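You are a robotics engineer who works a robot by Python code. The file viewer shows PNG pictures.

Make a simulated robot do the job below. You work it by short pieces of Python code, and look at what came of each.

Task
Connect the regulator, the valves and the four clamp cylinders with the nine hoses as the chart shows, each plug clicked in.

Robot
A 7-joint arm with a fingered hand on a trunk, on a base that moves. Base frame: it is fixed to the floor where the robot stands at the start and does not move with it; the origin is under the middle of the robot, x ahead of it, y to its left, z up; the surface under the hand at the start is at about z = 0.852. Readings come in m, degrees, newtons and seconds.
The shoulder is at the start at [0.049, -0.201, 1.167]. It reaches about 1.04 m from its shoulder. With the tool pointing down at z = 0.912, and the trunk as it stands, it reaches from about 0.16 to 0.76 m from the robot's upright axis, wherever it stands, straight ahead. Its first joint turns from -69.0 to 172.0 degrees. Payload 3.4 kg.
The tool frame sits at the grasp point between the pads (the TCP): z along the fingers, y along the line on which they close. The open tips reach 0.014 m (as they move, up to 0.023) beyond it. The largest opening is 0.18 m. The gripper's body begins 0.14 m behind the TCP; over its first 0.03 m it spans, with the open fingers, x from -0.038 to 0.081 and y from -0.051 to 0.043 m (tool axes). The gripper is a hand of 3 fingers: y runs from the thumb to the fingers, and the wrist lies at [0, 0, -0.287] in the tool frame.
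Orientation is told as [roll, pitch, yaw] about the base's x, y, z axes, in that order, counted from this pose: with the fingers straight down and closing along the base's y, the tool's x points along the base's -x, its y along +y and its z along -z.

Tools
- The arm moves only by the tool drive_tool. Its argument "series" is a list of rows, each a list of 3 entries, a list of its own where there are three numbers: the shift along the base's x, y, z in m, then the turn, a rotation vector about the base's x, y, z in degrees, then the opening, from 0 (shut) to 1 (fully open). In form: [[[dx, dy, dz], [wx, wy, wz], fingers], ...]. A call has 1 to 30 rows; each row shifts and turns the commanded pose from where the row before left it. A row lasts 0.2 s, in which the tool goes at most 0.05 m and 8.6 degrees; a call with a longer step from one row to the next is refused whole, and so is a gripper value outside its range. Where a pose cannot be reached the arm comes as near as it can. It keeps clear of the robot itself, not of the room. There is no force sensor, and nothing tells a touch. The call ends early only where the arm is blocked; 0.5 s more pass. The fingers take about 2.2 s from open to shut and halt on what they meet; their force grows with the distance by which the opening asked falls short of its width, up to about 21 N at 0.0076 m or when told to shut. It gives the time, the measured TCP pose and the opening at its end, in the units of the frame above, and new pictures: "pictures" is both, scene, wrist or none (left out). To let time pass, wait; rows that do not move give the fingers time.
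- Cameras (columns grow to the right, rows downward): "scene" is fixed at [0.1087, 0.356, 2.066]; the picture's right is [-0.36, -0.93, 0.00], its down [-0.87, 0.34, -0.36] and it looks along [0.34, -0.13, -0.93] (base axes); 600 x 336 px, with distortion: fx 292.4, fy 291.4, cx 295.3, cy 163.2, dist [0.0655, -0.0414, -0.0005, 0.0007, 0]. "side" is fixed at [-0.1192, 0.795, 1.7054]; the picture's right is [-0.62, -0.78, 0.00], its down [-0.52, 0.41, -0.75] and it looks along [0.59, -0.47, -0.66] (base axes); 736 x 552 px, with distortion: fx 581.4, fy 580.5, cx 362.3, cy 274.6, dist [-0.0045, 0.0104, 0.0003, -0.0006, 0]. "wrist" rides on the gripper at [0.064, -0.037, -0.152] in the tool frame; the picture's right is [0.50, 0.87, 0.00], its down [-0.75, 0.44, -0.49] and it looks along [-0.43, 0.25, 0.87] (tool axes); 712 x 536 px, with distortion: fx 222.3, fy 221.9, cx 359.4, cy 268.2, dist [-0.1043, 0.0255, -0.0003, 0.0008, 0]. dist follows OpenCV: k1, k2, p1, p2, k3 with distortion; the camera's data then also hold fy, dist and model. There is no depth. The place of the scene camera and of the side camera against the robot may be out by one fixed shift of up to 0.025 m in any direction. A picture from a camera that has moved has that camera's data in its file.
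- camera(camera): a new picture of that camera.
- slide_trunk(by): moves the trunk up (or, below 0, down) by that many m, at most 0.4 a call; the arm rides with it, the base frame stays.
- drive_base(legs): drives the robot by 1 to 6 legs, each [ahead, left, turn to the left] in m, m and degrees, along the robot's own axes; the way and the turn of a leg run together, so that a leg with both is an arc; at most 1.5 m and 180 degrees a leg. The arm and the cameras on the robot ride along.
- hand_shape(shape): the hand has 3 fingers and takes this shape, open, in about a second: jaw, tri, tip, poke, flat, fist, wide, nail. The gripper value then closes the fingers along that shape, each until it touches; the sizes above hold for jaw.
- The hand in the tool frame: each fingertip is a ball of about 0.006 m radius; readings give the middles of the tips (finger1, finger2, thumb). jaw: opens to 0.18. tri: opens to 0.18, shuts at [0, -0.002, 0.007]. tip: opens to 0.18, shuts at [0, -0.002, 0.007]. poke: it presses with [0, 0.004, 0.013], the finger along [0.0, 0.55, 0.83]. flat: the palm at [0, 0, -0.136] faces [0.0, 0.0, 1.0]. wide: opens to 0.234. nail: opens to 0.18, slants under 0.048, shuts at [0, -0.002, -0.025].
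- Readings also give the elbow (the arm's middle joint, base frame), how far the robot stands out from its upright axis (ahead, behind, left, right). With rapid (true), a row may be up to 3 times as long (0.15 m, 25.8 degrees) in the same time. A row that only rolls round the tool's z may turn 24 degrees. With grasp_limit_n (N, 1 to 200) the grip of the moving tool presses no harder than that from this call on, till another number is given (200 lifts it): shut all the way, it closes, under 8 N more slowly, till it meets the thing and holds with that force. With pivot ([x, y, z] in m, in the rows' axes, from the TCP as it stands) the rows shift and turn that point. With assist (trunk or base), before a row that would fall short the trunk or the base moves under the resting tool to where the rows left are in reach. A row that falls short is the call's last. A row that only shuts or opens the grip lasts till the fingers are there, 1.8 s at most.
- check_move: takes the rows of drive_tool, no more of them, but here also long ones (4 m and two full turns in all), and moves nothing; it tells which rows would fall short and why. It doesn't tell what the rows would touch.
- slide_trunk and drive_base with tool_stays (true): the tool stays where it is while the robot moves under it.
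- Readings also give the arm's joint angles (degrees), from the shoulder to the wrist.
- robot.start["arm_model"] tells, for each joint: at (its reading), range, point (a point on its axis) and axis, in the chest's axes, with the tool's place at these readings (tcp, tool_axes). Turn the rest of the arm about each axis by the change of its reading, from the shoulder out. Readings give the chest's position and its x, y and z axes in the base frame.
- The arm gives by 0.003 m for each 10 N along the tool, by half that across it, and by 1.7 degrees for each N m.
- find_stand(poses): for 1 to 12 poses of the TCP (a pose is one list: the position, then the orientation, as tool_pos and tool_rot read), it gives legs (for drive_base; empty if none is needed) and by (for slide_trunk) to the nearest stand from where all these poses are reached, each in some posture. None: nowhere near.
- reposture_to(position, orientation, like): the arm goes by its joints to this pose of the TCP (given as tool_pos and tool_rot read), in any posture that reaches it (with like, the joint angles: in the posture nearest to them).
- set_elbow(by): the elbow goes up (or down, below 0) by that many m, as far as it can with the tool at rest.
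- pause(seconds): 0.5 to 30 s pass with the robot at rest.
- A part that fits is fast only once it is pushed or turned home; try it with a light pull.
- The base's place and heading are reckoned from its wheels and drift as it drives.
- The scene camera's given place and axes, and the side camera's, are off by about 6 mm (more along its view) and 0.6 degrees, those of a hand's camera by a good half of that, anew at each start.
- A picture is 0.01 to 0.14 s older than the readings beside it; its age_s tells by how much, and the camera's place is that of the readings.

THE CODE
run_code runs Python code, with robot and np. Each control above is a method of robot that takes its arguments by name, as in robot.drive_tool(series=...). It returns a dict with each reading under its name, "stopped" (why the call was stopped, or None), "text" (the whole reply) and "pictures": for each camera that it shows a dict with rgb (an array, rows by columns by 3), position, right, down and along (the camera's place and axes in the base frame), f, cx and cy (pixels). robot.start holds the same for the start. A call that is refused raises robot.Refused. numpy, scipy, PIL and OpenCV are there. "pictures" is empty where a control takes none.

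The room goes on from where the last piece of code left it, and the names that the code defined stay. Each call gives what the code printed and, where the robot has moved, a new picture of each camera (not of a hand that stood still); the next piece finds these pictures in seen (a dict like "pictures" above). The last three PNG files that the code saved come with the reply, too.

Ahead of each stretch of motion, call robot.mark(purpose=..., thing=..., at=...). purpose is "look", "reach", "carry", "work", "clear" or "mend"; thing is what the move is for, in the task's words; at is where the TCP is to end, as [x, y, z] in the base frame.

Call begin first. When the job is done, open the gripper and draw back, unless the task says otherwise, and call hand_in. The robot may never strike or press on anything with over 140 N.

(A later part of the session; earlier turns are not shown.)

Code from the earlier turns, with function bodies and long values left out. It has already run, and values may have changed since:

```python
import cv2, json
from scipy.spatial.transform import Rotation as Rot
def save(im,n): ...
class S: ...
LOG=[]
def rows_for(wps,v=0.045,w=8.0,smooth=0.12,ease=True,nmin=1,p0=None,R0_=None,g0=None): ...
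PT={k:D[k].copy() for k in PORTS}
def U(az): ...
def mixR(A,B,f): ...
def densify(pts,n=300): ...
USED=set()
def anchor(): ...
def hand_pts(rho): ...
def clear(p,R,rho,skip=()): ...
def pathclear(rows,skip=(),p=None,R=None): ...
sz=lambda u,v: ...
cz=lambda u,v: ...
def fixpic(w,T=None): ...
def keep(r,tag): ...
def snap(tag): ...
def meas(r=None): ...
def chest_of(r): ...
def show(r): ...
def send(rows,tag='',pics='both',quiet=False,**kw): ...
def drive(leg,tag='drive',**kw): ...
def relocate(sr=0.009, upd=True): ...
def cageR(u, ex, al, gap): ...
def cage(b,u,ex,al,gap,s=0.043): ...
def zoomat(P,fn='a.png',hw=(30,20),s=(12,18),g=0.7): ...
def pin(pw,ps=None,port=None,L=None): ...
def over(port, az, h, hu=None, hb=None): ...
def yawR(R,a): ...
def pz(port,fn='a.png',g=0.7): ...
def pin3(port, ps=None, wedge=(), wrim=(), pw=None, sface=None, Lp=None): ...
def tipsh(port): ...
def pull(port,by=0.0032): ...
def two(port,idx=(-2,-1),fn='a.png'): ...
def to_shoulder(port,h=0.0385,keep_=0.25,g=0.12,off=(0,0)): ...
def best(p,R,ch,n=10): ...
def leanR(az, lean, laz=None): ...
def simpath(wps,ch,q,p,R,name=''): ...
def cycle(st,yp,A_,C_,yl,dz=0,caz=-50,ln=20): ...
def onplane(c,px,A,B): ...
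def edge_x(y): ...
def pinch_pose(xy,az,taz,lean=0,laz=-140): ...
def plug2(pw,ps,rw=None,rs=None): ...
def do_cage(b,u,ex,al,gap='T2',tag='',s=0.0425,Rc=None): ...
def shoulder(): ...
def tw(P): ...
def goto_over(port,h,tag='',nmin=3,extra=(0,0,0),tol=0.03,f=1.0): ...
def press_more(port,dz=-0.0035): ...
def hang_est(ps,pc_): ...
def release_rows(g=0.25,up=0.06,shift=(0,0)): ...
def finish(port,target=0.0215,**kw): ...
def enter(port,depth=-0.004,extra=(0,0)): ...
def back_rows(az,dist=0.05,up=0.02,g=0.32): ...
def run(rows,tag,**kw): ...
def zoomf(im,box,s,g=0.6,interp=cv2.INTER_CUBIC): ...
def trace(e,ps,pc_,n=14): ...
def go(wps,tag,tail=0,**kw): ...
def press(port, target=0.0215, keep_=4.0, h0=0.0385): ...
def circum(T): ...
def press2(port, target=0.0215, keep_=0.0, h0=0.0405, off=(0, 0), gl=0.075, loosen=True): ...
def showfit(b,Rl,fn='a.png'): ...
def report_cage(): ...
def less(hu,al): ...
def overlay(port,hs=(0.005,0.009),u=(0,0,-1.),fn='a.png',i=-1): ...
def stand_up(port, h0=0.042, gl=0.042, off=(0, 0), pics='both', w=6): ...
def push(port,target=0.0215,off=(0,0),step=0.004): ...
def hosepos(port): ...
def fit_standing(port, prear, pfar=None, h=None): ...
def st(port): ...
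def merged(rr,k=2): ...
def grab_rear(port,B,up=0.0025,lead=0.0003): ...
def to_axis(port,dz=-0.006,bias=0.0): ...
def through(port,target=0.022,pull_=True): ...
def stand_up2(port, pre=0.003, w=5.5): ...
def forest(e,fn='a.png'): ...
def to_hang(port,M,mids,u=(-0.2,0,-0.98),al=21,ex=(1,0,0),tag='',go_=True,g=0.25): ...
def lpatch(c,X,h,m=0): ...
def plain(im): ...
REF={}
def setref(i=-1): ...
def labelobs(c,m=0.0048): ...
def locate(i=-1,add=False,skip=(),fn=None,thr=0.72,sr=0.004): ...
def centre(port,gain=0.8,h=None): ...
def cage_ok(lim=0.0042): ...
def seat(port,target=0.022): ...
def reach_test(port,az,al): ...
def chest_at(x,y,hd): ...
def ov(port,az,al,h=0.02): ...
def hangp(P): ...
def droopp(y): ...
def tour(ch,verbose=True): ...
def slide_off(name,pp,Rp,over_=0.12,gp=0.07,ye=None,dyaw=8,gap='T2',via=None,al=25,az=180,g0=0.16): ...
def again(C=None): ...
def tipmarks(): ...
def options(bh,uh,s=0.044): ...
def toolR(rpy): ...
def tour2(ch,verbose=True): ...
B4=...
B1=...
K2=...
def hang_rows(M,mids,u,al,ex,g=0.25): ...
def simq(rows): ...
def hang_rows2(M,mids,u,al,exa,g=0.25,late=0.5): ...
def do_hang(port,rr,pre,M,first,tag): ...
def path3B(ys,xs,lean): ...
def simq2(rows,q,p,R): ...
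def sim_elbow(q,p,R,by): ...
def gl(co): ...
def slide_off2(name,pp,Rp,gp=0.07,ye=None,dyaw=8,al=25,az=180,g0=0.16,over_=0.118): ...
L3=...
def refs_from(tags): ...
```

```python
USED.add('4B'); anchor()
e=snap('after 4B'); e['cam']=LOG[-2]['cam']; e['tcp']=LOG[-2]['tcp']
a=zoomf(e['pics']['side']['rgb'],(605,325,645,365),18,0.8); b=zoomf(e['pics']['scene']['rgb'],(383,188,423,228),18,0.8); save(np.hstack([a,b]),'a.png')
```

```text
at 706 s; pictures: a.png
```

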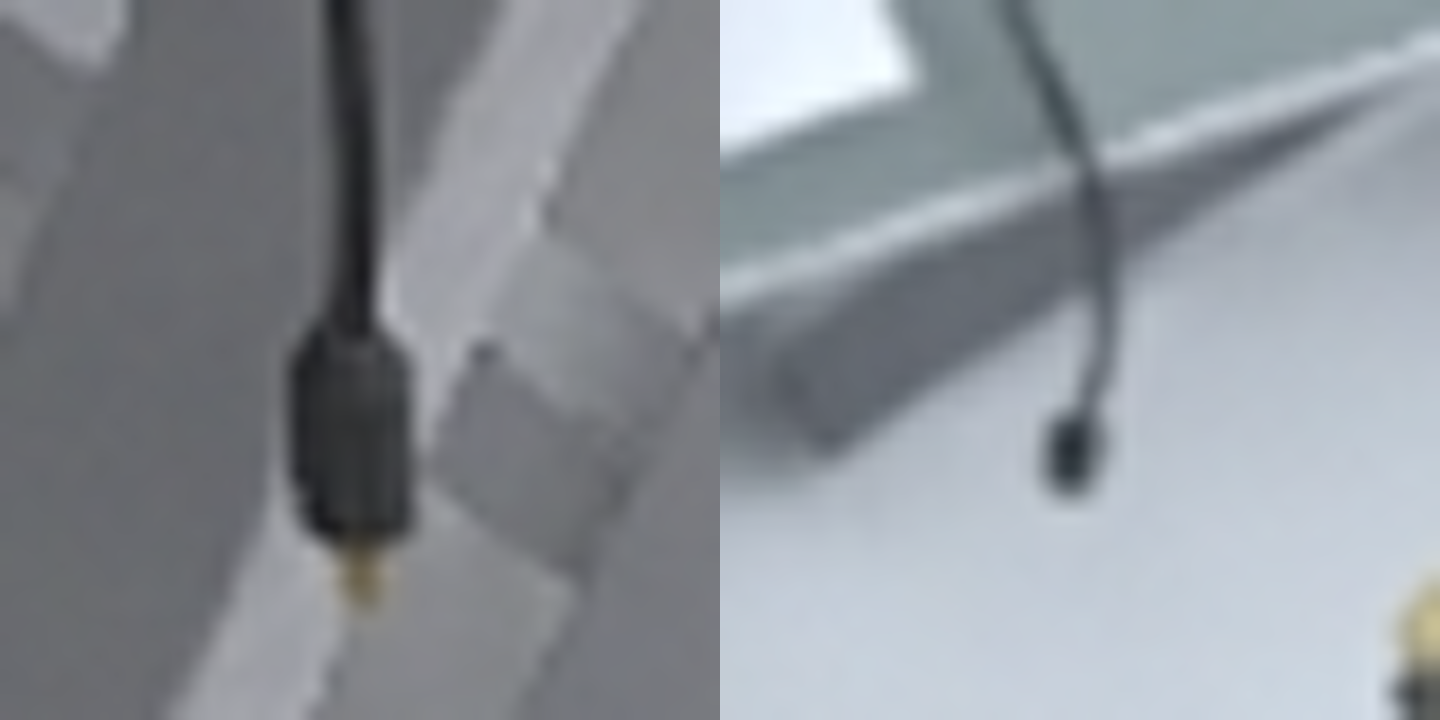

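```python
M=hang_est((624.2,348.9),(402.1,212.6)); print(edge_x(M[1]))
u=np.array([-0.36,0.03,-0.93]); u/=np.linalg.norm(u); pc,Rc=cage(M+0.024*u,u,U(0),24,'T2'); pre=pc+[-0.02,0,0.03]; print(pc,Rc[:,2],clear(pc,Rc,0.02))
rows,p1,w1=back_rows(5,0.035,up=0.022,g=0.28); Ra=S.R.copy(); da=-60-138
wps=[w1,((0.618,-0.12,1.02),yawR(Ra,-12),0.28,0.03),((0.56,-0.25,1.07),yawR(Ra,-55),0.22),((0.36,-0.28,1.04),yawR(Ra,-125),0.2),((0.165,-0.235,0.94),yawR(Ra,-185),0.2),(pre+[-0.015,-0.003,0.055],Rc,0.2),(pre,Rc,0.2,0.025)]
rr=rows+rows_for(wps,p0=p1,g0=0.28,smooth=0.1); pathclear(rr); Q,E=simq(rr); print(E.max(),Q.min(0).round(),Q.max(0).round(),Q[-1].round()); o=robot.check_move(series=merged(rr)+[[(pc-pre).tolist(),[0,0,0],0.2]]); print(len(rr),o['text'][:300])
p_=S.p.copy(); R_=S.R.copy(); out=[]
for d,wv,g in rr:
    p_=p_+d; R_=Rot.from_rotvec(np.radians(wv)).as_matrix()@R_; X,r_=hand_pts(g*0.09+0.006); X=X@R_.T+p_; out.append(round((np.linalg.norm(X[:,None]-densify(L3,80)[None],axis=2).min(1)-r_).min()*1e3))
print(out)
```

```text
hanging plug middle [ 0.1904 -0.1906  0.7128] [[0.3, 0.1], [-0.1, -0.1]]
0.2408328045731235
[ 0.1969 -0.1914  0.7375] [ 0.0497  0.0322 -0.9982] (np.float64(0.01059962302527074), 'table', 64)
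  least clearance 28.3 mm ('p4B', 48) row 0 of 35
7.850818222098064e-05 [  74.   55. -129.   44.  -98.   33. -131.] [ 90. 123. -87. 110. -89.  92.  65.] [  74.  104. -129.  100.  -95.   33.   65.]
35 every row is in reach
fingertips at the last pose, as now bent (base frame): [[0.193, -0.192, 0.732], [0.202, -0.182, 0.731], [0.201, -0.197, 0.731]]
[7, 10, 19, 12, 1, -3, 10, 19, 25, 30, 39, 52, 61, 58, 54, 52, 53, 58, 65, 74, 85, 95, 104, 116, 131, 148, 169, 189, 202, 208, 207, 200, 192, 185, 180]
at 706 s; pictures: scene, wrist, side
```

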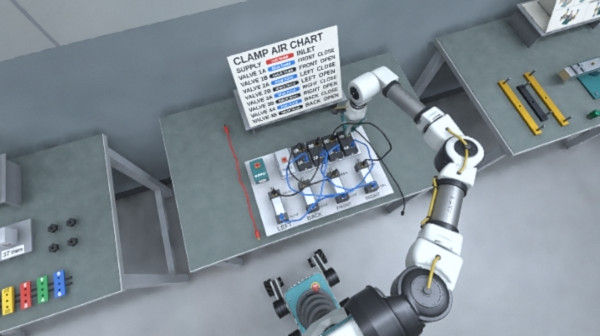

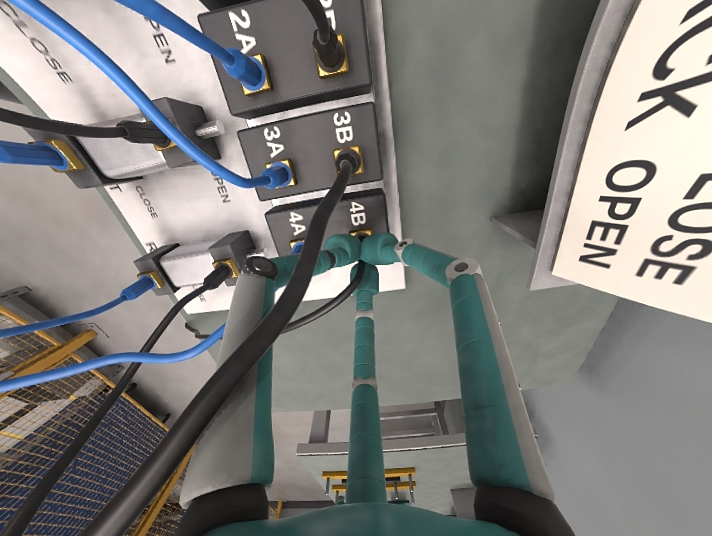

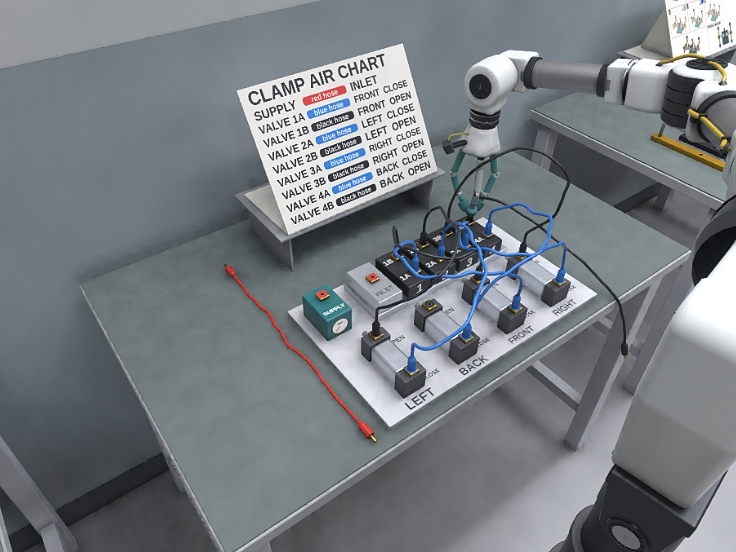

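```python
pc,Rc=cage(M+0.024*u,u,U(0),28,'T2'); pre=pc+[-0.02,0,0.03]
wps=wps[:5]+[(pre+[-0.015,-0.003,0.055],Rc,0.2),(pre,Rc,0.2,0.025)]
rr=rows+rows_for(wps,p0=p1,g0=0.28,smooth=0.1); Q,E=simq(rr); print(E.max(),Q[-1].round(),clear(pc,Rc,0.02)); o=robot.check_move(series=merged(rr)+[[(pc-pre).tolist(),[0,0,0],0.2]]); print(o['text'][:30])
if 'every row' in o['text']: do_hang('4B',rr,pre,M,(0.618,-0.12,1.02),'K4')
```

```text
7.850818222098064e-05 [  76.  106. -131.  102.  -98.   29.   65.] (np.float64(0.016392757016293176), 'table', 64)
every row is in reach
fingerti
t 715.1 stop None pos [ 0.1756 -0.1921  0.7686] err [-0.9 -0.7  1.1] rot [-0.2  0.3  0.1] w 0.0367 q [96, 115, -141, 103, -104, 40, 62] tips [[21.1, 12.6, 7.0], [-20.8, 12.4, 7.4], [0.1, -24.2, 6.7]]
  tips in side zoom [[1356.0, 325.0], [1119.0, 242.0], [1249.0, 138.0]] r 33
at 715 s; pictures: scene, wrist, side, a.png
```

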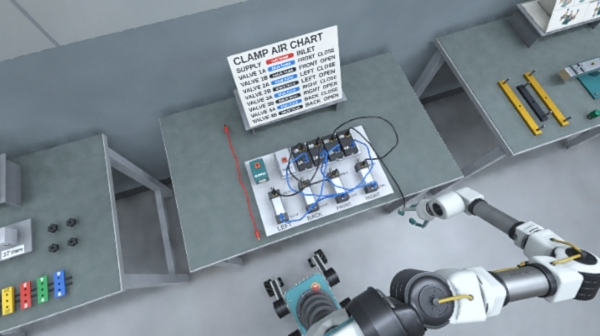

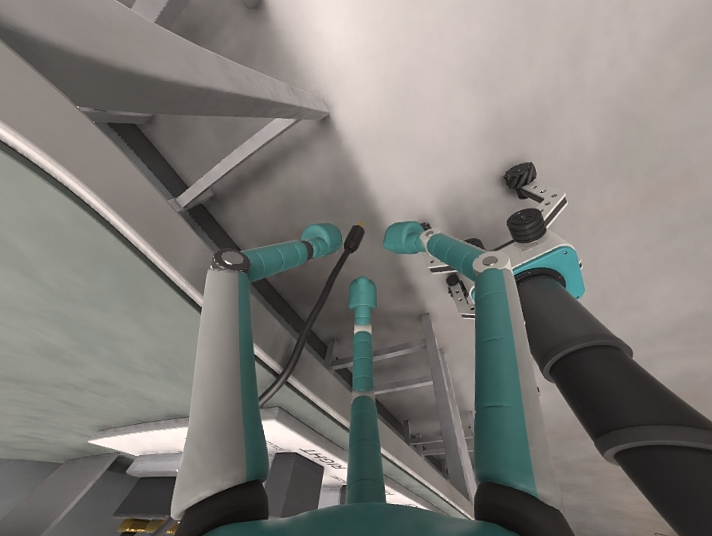

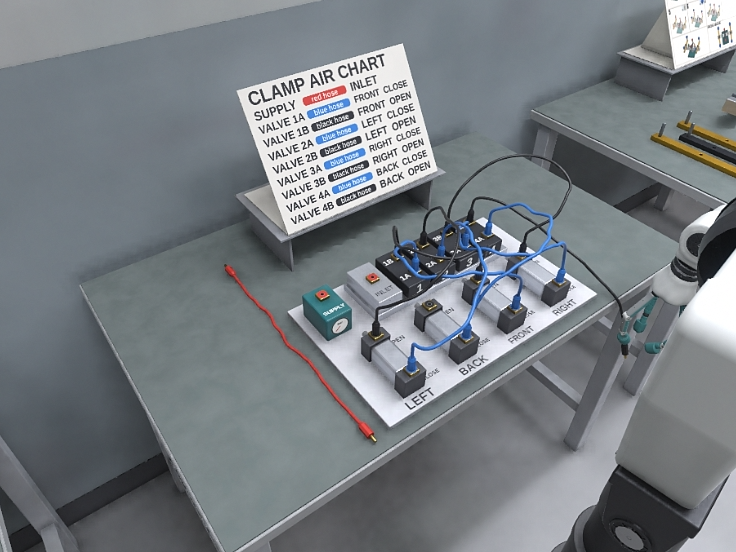

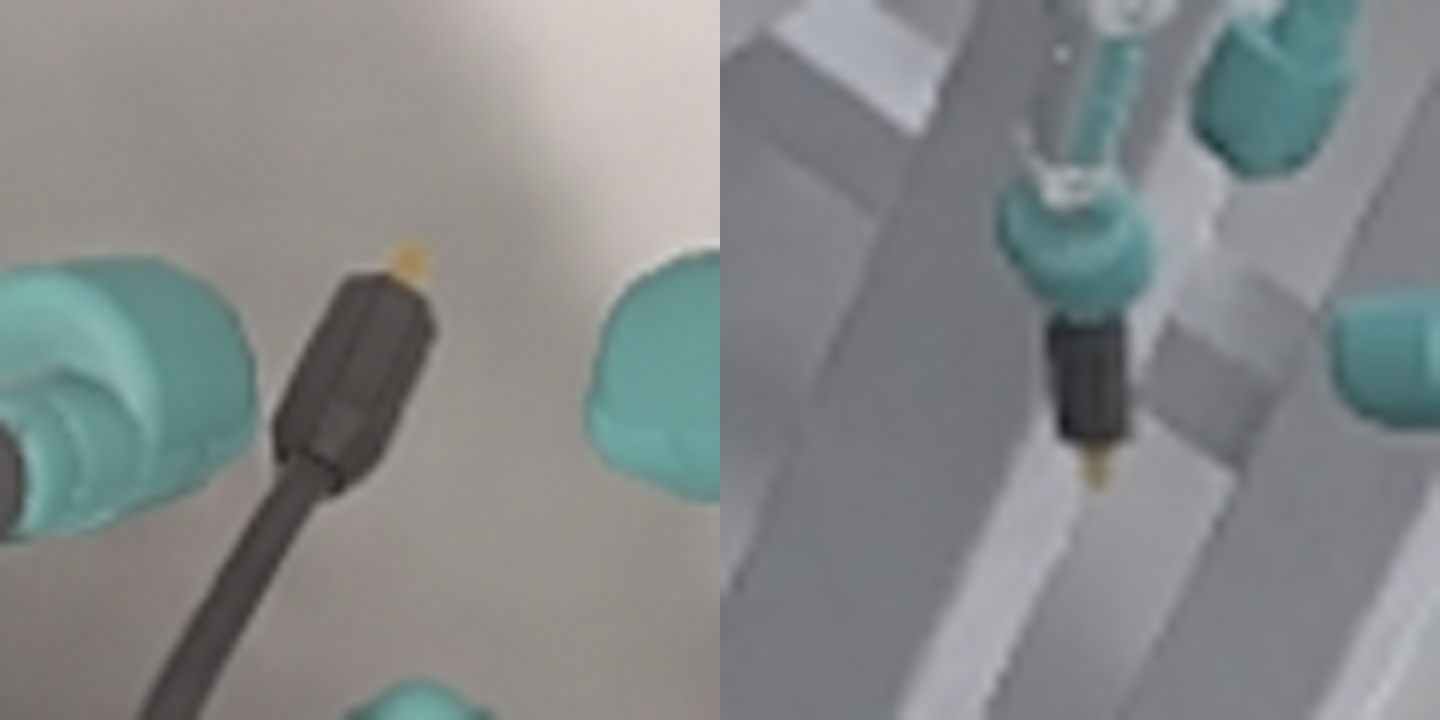

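```python
S.az0,S.pit0=180,70
bh,uh=plug2((411,261),(1087,467),rw=(308,473)); options(bh,uh)
a_=LOG[-1]['pics']['wrist']['rgb']; b_=robot.camera(camera='wrist')['pictures']['wrist']['rgb']; print(np.abs(a_[220:260,335:370].astype(int)-b_[220:260,335:370]).max())
```

```text
ball [ 0.1847 -0.1933  0.6899] az 200 pitch 71 res [-0.2, 0.2, 0.4, 0.4, -0.0, -0.0, 0.3, 0.0]
[ 0.0033 -0.0022  0.08  ] [0.4323 0.0855 0.8976] 26.149850902918807
20 [(10, 1, 13), (0, 9, 10), (-10, 5, 16), (-20, -4, 25)]
24 [(10, 6, 11), (0, 15, 9), (-10, 10, 15), (-20, 2, 25)]
28 [(10, 12, 12), (0, 21, 9), (-10, 16, 16), (-20, 8, 25)]
10
at 715 s; pictures: none, as the robot has not moved
```

```python
do_cage(bh,uh,U(2),26,tag='K4b',s=0.0438); report_cage(); pz(None)
```

```text
least clearance 16.4 mm ('table', 64) row 4 of 7
t 717.8 stop None pos [ 0.1977 -0.1871  0.7373] err [ 0.4  0.6 -0.8] rot [ 0.2  0.1 -0.1] w 0.0017 q [88, 99, -142, 104, -124, 34, 92] tips [[5.7, 2.6, 6.3], [-8.3, 4.7, 8.1], [-0.5, -7.6, 7.6]]
  rho [7.3 8.7 7.5]
  tips [[5.7, 2.6, 6.3], [-8.3, 4.7, 8.1], [-0.5, -7.6, 7.6]] circ [-1.8  0.2] 7.9
  predicted ball px [427 276]  predicted ball px [1092  466]
at 718 s; pictures: scene, wrist, side, a.png
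```

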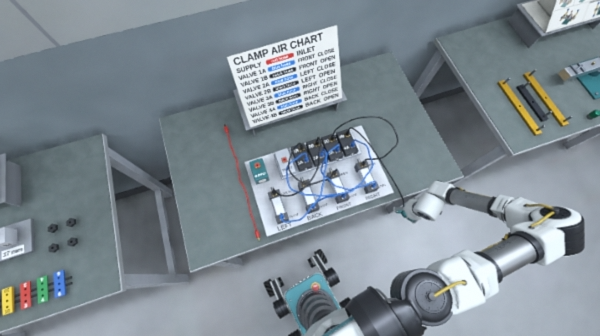

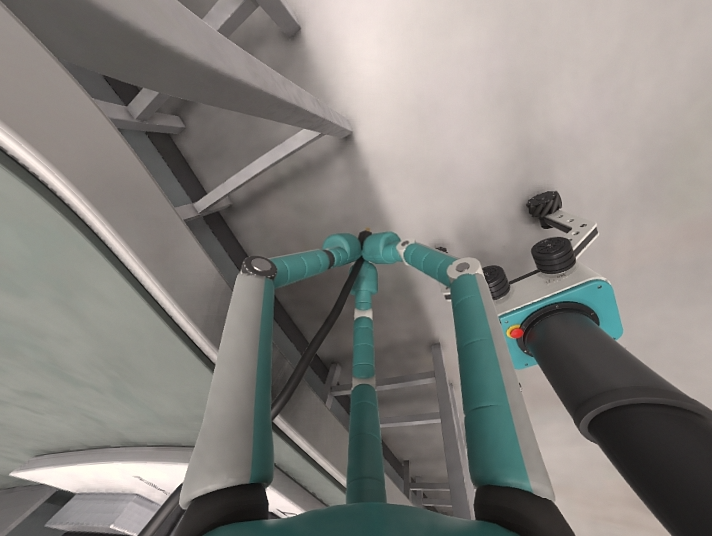

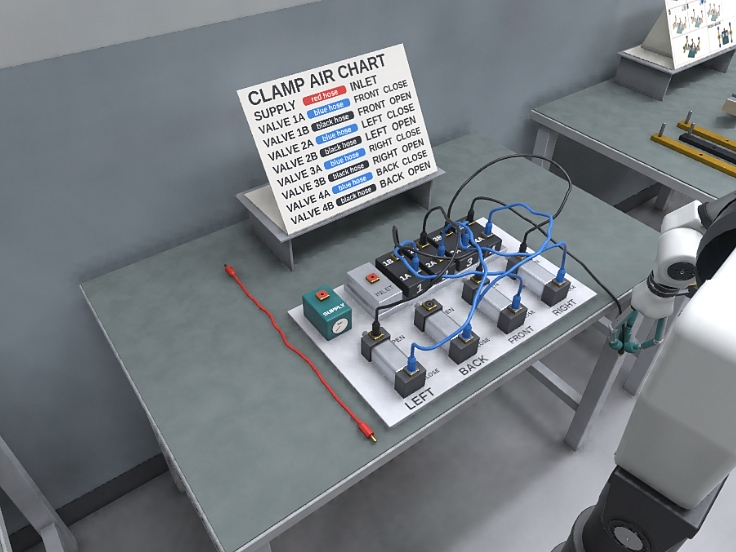

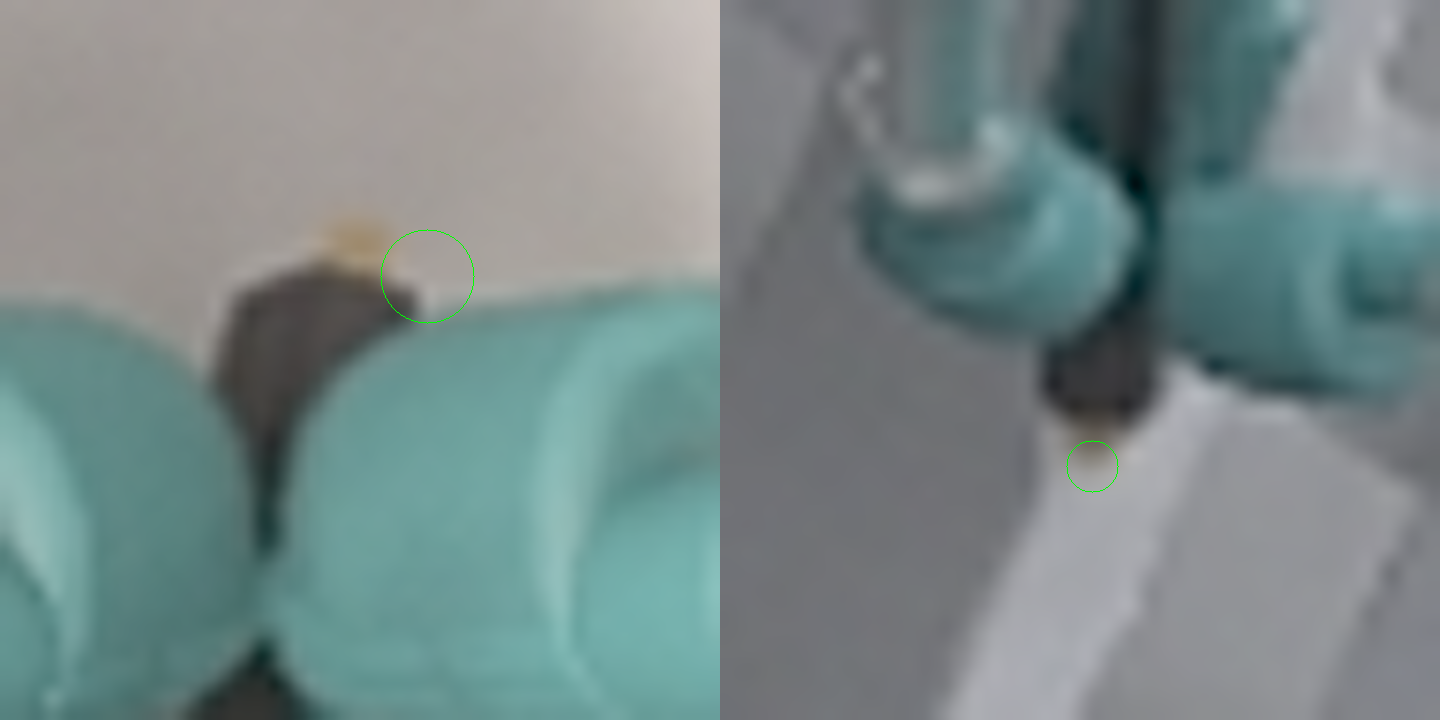

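```python
pin((355,257),(1078,432)); e=LOG[-1]; forest(e,'b.png')
```

```text
hb [ 8.7  1.4 51.3] L 44.9 hu [0.206 0.033 0.978] alpha 12.1 res [[-0.1, 0.1], [0.1, 0.1]] axis [-0.062 -0.177 -0.982]
at 718 s; pictures: b.png
```

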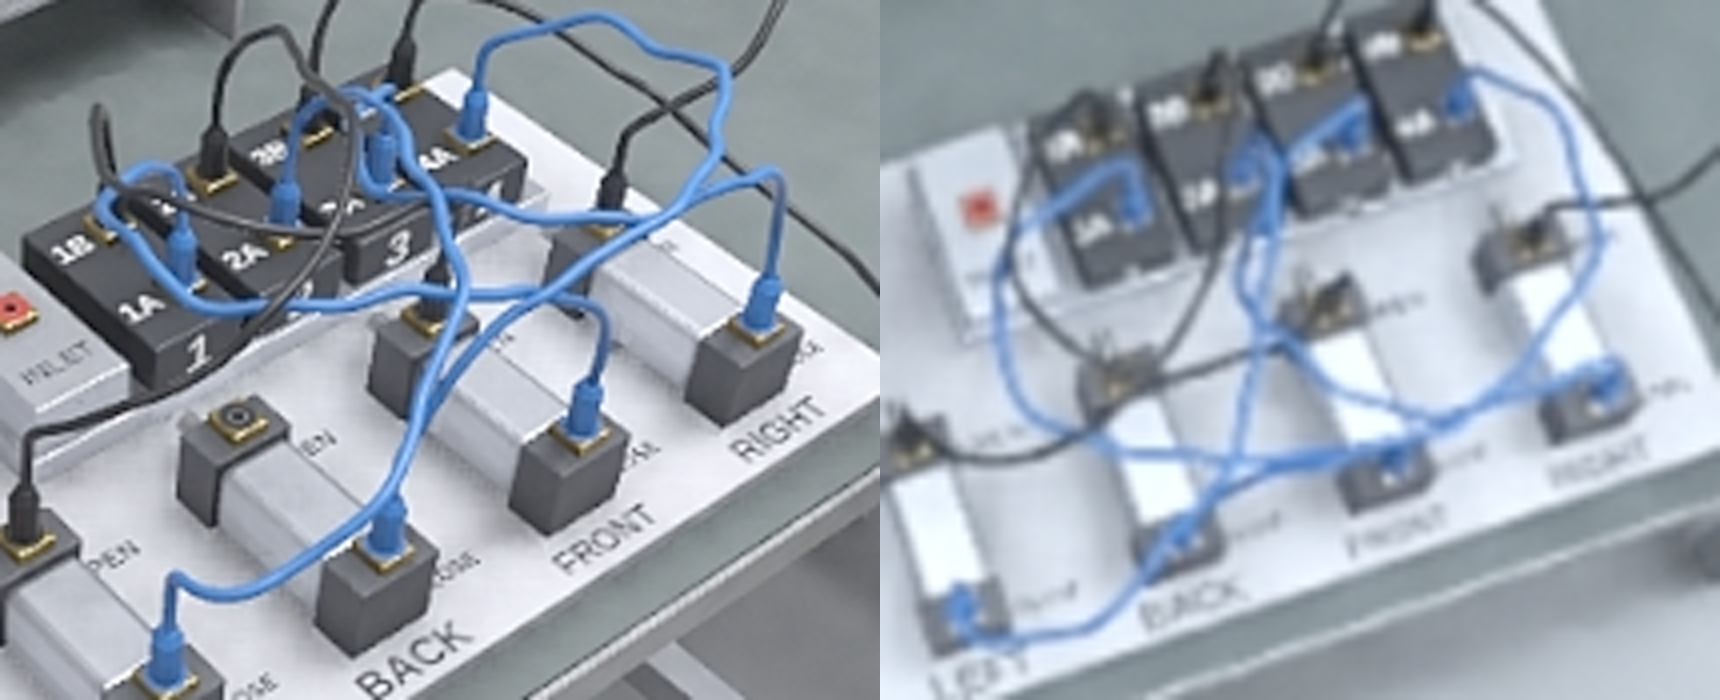

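```python
H={}
H['K1']=trace(e,[(110,185),(103,140),(97,105),(98,150),(110,178),(160,197),(240,225),(330,237),(395,218),(430,205),(442,230),(438,268)],[(1098,105),(1085,92),(1050,120),(1025,175),(1012,245),(1030,300),(1085,352),(1150,380),(1220,362),(1290,335),(1335,292)],n=30)
H['B2']=trace(e,[(183,235),(178,180),(145,163),(105,200),(140,255),(185,300),(240,310),(330,302),(420,290),(540,295),(600,308),(597,380)],[(1132,200),(1125,168),(1070,195),(1005,255),(998,340),(1025,405),(1090,445),(1200,462),(1330,458),(1400,448)],n=30)
H['B3']=trace(e,[(287,185),(297,115),(345,92),(395,112),(415,170),(450,240),(462,290),(430,380),(395,480),(320,540),(230,595),(178,578),(168,635)],[(1245,165),(1262,140),(1280,170),(1265,300),(1240,430),(1215,500),(1140,575),(1090,625),(1010,642),(962,615)],n=30)
H['K2']=densify(K2,30); H['B1']=densify(B1,30); H['B4']=densify(B4,30); H['K3']=densify(L3,30)
def topview(fn='a.png',extra=()):
    im=np.full((900,1300,3),255,np.uint8); T=lambda P:(int((0.45-P[1])*1900),int((0.66-P[0])*1900))
    for k,P in PT.items(): cv2.circle(im,T(P),12,(200,160,0),-1); cv2.putText(im,k,(T(P)[0]+12,T(P)[1]+20),0,0.6,(150,100,0),2)
    for k,X in H.items():
        col=(0,0,0) if k[0]=='K' else (30,80,220)
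        for a,b in zip(X[:-1],X[1:]): cv2.line(im,T(a),T(b),col,3)
        for P in X[2::4]: cv2.putText(im,'%d'%round((P[2]-0.9)*1e3),T(P),0,0.5,(200,0,0),1)
    for X in extra:
        for P in X: cv2.circle(im,T(P),3,(0,170,0),-1)
    save(im,fn)
topview()
```

```text
length 0.507
  length 0.508
  length 0.552
at 718 s; pictures: a.png
```

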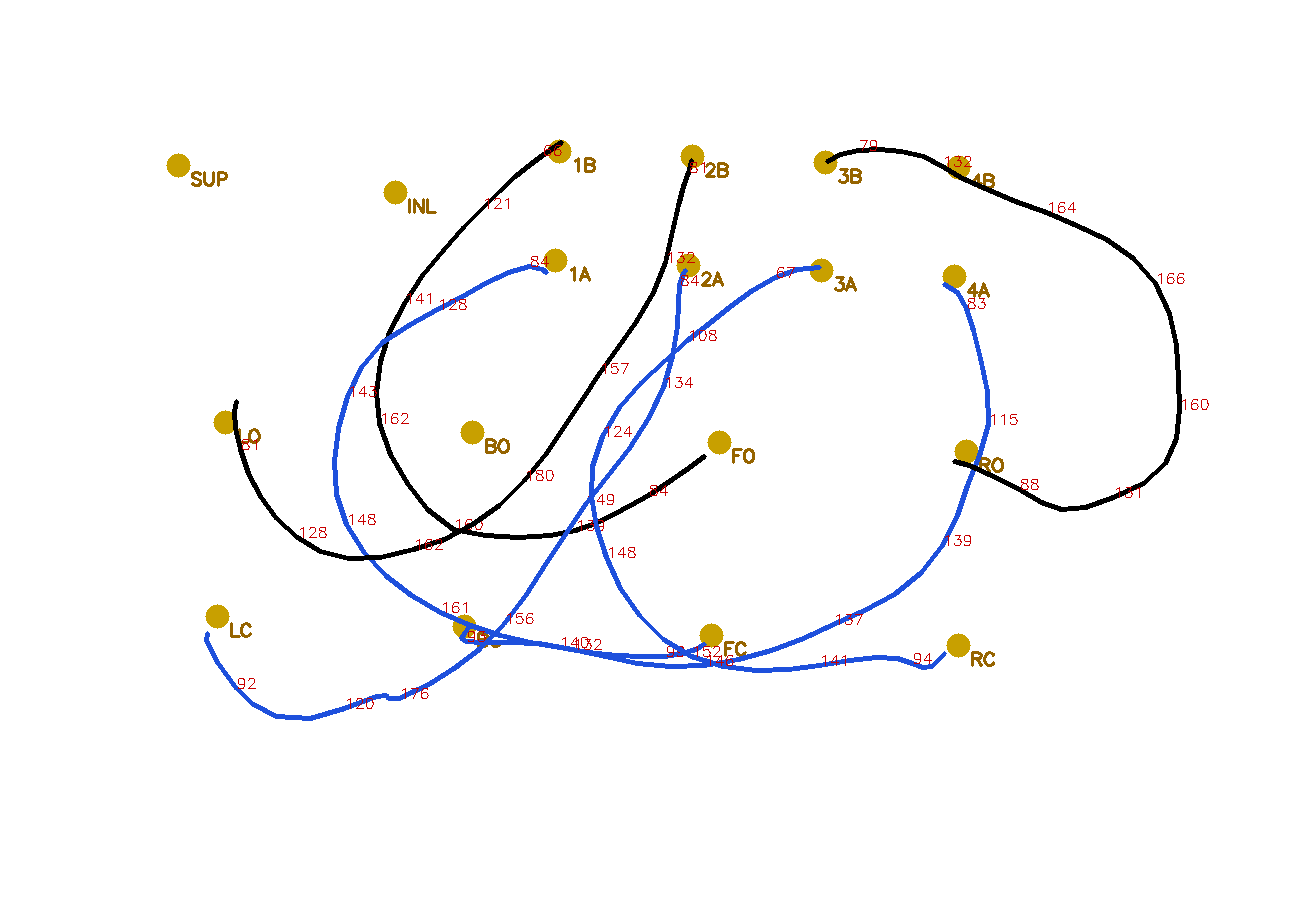

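```python
anchor(); hu=less(S.hu*[1,1,1]+[0,0.04,0],13); hb=np.array([0,0,0.007])+0.0455*hu
pI,RI=over('BO',-90,0.024,hu=hu,hb=hb); print(pI,RI[:,2])
wU=[(S.p+[-0.016,-0.005,0.085],S.R,None,0.025),((0.20,-0.225,1.02),leanR(-48,0)),((0.33,-0.235,1.2),leanR(-42,0)),((0.435,-0.10,1.275),leanR(-55,0),None,0.04),((0.45,0.11,1.25),leanR(-78,0),None,0.04),((0.448,0.195,1.17),mixR(leanR(-90,0),RI,0.3),None,0.035)]
wD=[((0.445,0.197,1.06),mixR(leanR(-90,0),RI,0.45),None,0.025),(pI,RI,None,0.02)]
rr=rows_for(wU+wD,smooth=0.1); pathclear(rr); Q,E=simq(rr); print(E.max(),Q.min(0).round(),Q.max(0).round(),Q[-1].round()); o=robot.check_move(series=merged(rr)+[[[0,0,-0.04],[0,0,0],S.g]]); print(len(rr),o['text'][:300])
def hoseclear(rr):
    p_=S.p.copy(); R_=S.R.copy(); out=[]
    for d,wv,g in rr:
        p_=p_+d; R_=Rot.from_rotvec(np.radians(wv)).as_matrix()@R_; X,r_=hand_pts(max(0.008,g*0.09+0.006)); X=X@R_.T+p_
        if g<0.05: X=np.vstack([X,p_+R_@S.hb,p_+R_@(S.hb*0.6)]); r_=np.r_[r_,0.003,0.007]
        ds={k:(np.linalg.norm(X[:,None]-densify(v,80)[None],axis=2).min(1)-r_).min() for k,v in H.items()}; k=min(ds,key=ds.get); out.append('%s:%d'%(k,round(ds[k]*1e3)))
    print(' '.join(out))
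hoseclear(rr)
```

```text
[0.4311 0.2018 0.9826] [ 0.2126 -0.0735 -0.9744]
  least clearance 19.1 mm ('table', 64) row 0 of 36
0.00022601494147572057 [  63.   47. -135.   85. -123.   34.   42.] [141. 122. -39. 115. -70. 115. 164.] [ 103.   47. -117.  112. -102.   71.  164.]
36 every row is in reach
fingertips at the last pose, as now bent (base frame): [[0.425, 0.205, 0.934], [0.439, 0.207, 0.936], [0.431, 0.194, 0.936]]
B1:134 B1:143 B1:152 B1:149 B1:143 B1:146 B1:158 B1:176 K3:177 K3:166 K3:163 K3:157 K3:154 K3:149 K3:141 K3:141 K3:150 K3:165 K3:181 B4:183 B4:186 K2:170 K2:144 K2:118 K2:91 K2:66 K2:50 K2:39 K2:35 K2:31 K2:18 K2:5 K2:-2 K2:-3 K2:-4 K2:-4
at 718 s; pictures: scene, wrist, side
```

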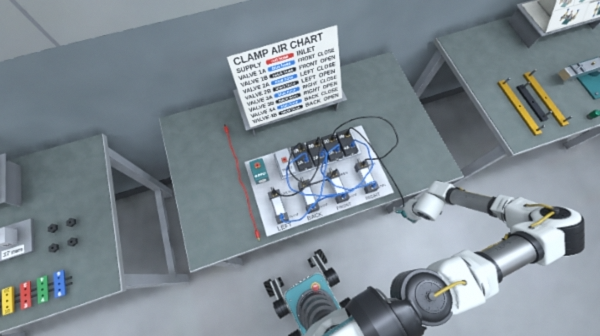

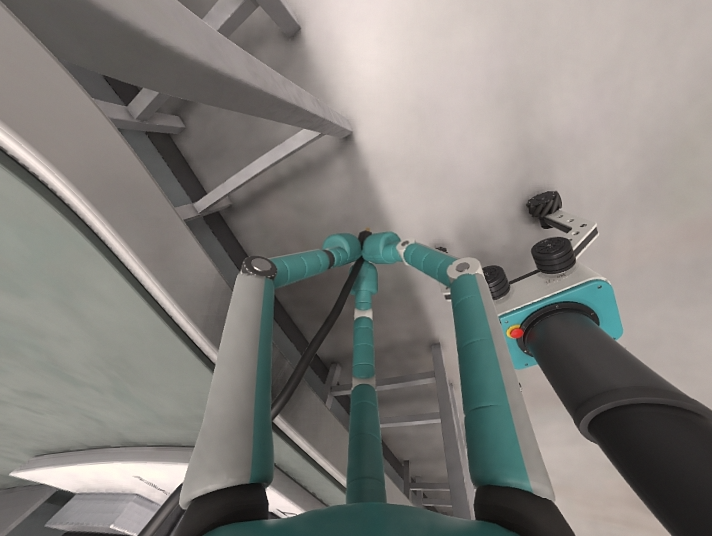

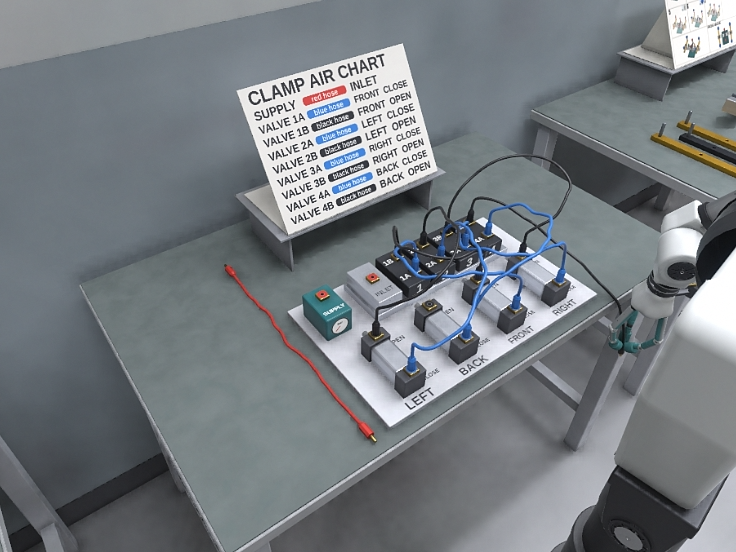

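```python
pI,RI=over('BO',-82,0.024,hu=hu,hb=hb)
robot.mark(purpose='carry',thing='black hose plug to BACK OPEN',at=pI.tolist())
r=go(wU[:4],'K4 top',smooth=0.1); report_cage()
e=LOG[-1]; A=zoomf(e['pics']['side']['rgb'],(400,60,620,300),3,0.75); B_=zoomf(e['pics']['scene']['rgb'],(300,90,420,210),6,0.75); save(np.hstack([A,B_]),'a.png')
```

```text
least clearance 19.1 mm ('table', 64) row 0 of 19
sim n 19 q [ 139.   74. -119.   83.  -80.  110.   70.] worst 0.0022 margin 0 elbow [ 0.12 -0.22  1.43]
t 724.2 stop None pos [ 0.4338 -0.1     1.2753] err [-1.2 -0.   0.3] rot [-0.1  0.3 -0. ] w 0.0015 q [124, 76, -97, 84, -84, 116, 72] tips [[5.0, 3.6, 7.0], [-8.3, 4.7, 8.1], [-0.5, -7.6, 7.6]]
  tips [[5.0, 3.6, 7.0], [-8.3, 4.7, 8.1], [-0.5, -7.6, 7.6]] circ [-2.   0.1] 7.8
at 724 s; pictures: scene, wrist, side, a.png
```

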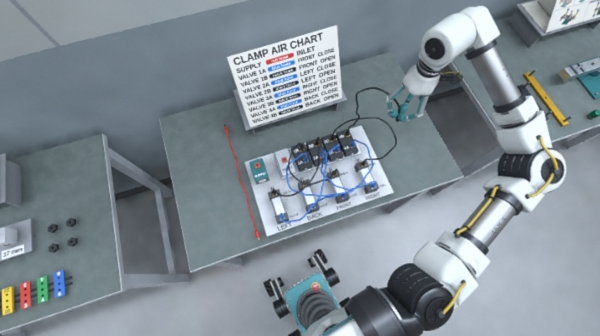

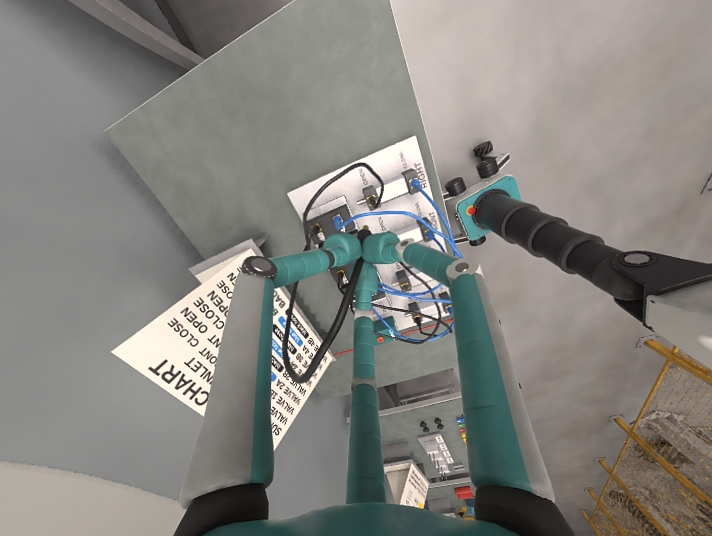

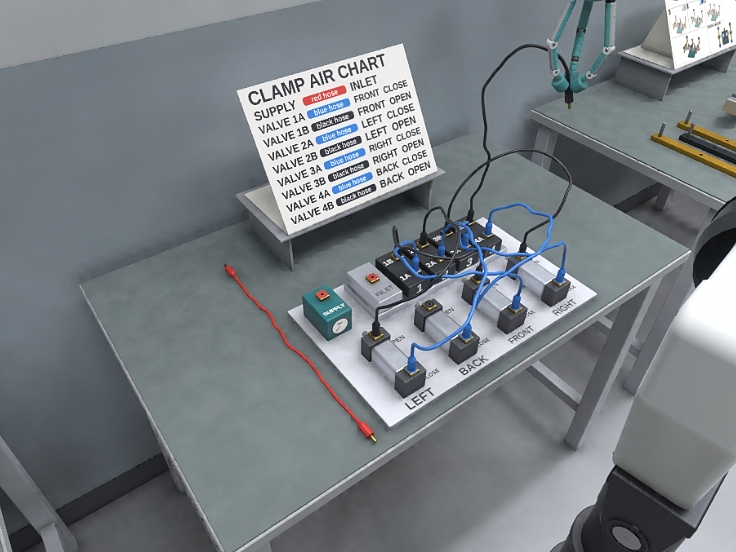

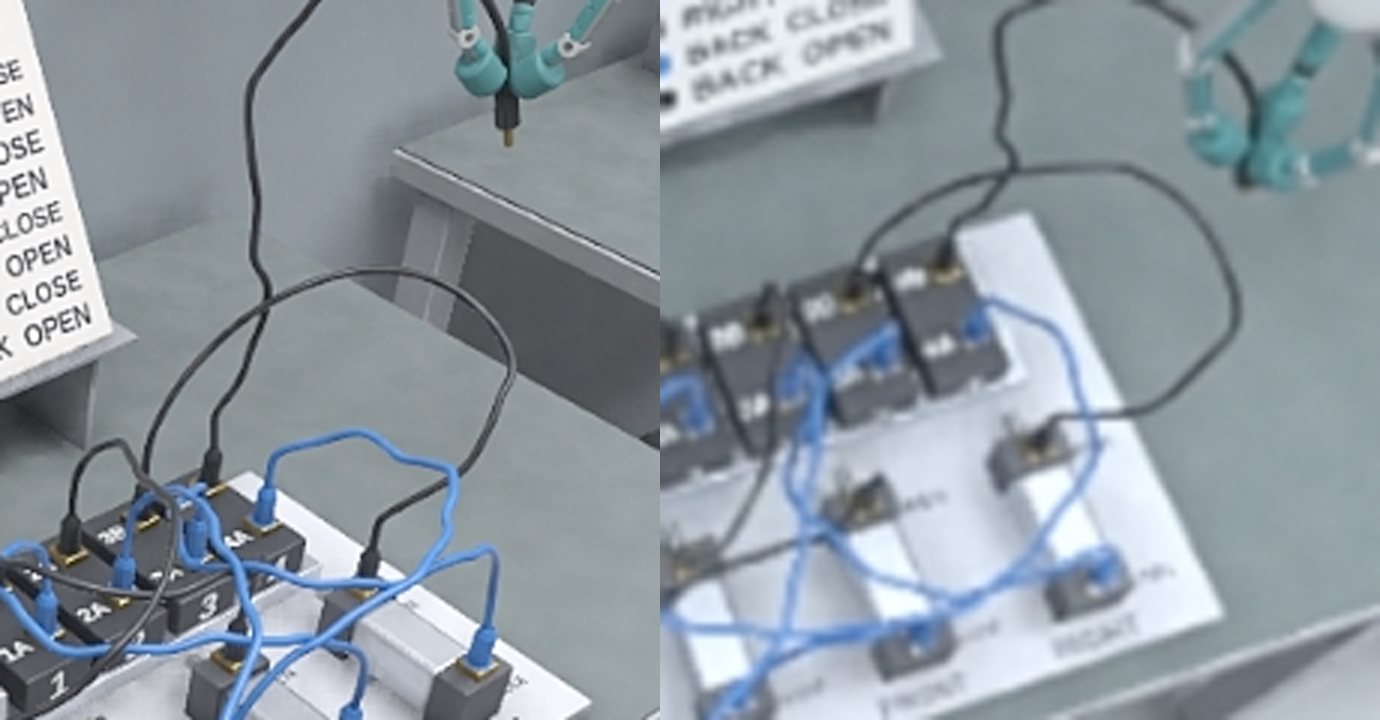

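```python
anchor()
r=go([((0.452,0.10,1.245),leanR(-72,0),None,0.04),((0.448,0.197,1.16),mixR(leanR(-82,0),RI,0.3),None,0.035)],'K4 over BO',smooth=0.1); report_cage(); forest(LOG[-1],'b.png')
```

```text
least clearance 239.4 mm ('pBO', 0) row 9 of 10
sim n 10 q [ 115.   50. -107.  102.  -78.   88.  139.] worst 0.0 margin 1 elbow [ 0.26 -0.12  1.45]
t 727.4 stop None pos [0.4459 0.1969 1.1604] err [-2.1 -0.1  0.4] rot [-0.   0.3  0. ] w 0.0015 q [112, 51, -103, 103, -79, 90, 140] tips [[5.0, 3.6, 7.0], [-8.3, 4.7, 8.1], [-0.5, -7.6, 7.6]]
  tips [[5.0, 3.6, 7.0], [-8.3, 4.7, 8.1], [-0.5, -7.6, 7.6]] circ [-2.   0.1] 7.8
at 727 s; pictures: scene, wrist, side, b.png
```

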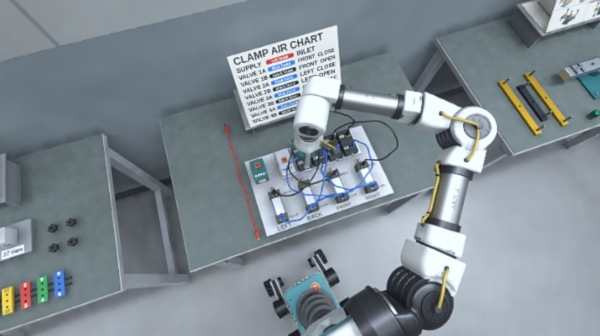

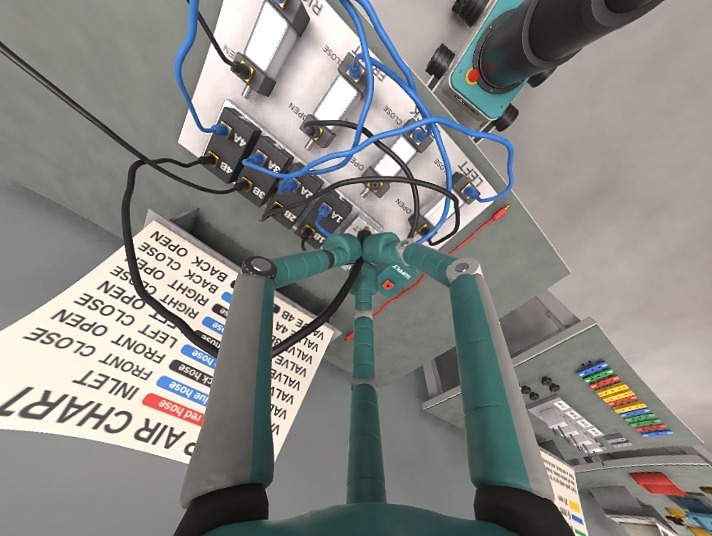

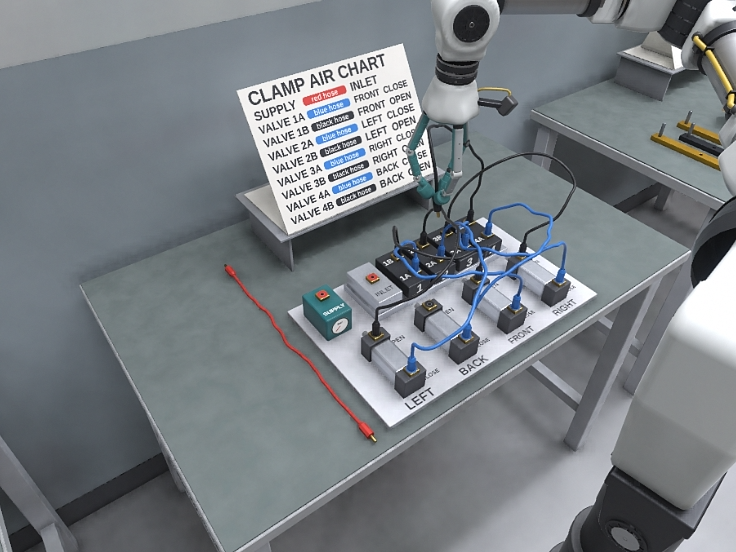

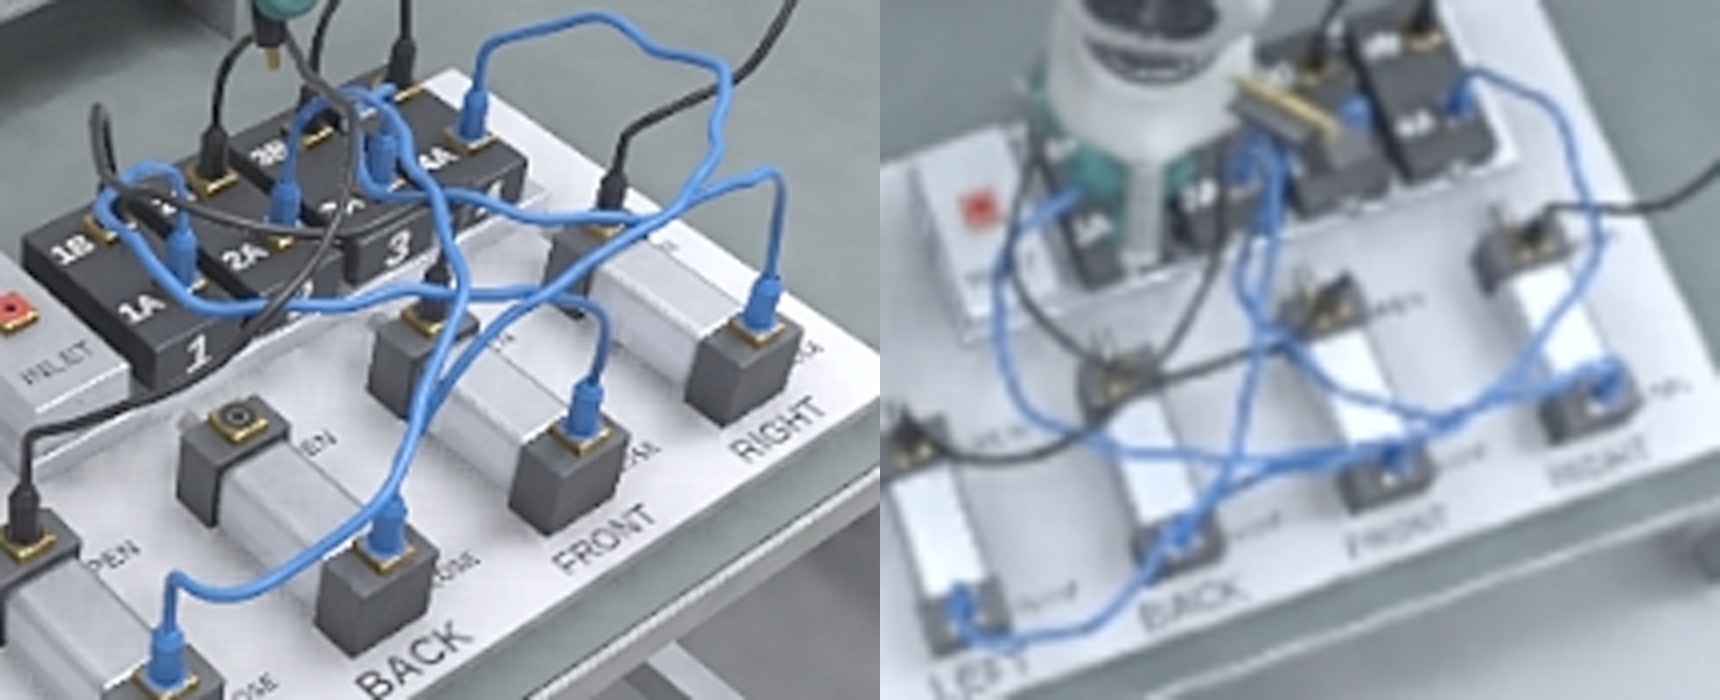

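```python
anchor()
wD=[((0.448,0.209,1.07),mixR(leanR(-82,0),RI,0.3),None,0.025),((0.441,0.208,1.015),mixR(leanR(-82,0),RI,0.6),None,0.02),(pI,RI,None,0.018)]
hoseclear(rows_for(wD,smooth=0.1)); r=go(wD,'above BO',smooth=0.1,tail=1)
REF.clear(); locate(); pz('BO')
```

```text
K2:42 K2:40 K2:41 K2:33 K1:19 K1:6 K1:-2 K2:-3 K2:-4 K2:-3
  least clearance 60.4 mm ('pBO', 0) row 9 of 10
sim n 10 q [  99.   51. -111.  114. -104.   73.  155.] worst 0.0 margin 17 elbow [ 0.28 -0.12  1.37]
t 730.1 stop None pos [0.4306 0.2018 0.9816] err [-0.5  0.1 -1. ] rot [-0.2  0.2 -0.1] w 0.0014 q [101, 50, -113, 114, -104, 73, 156] tips [[5.0, 3.6, 7.0], [-8.3, 4.7, 8.1], [-0.5, -7.6, 7.6]]
  located: TOO FEW marks ['BO']
  predicted ball px [400 257]  predicted ball px [1105  484]
at 730 s; pictures: scene, wrist, side, a.png
```

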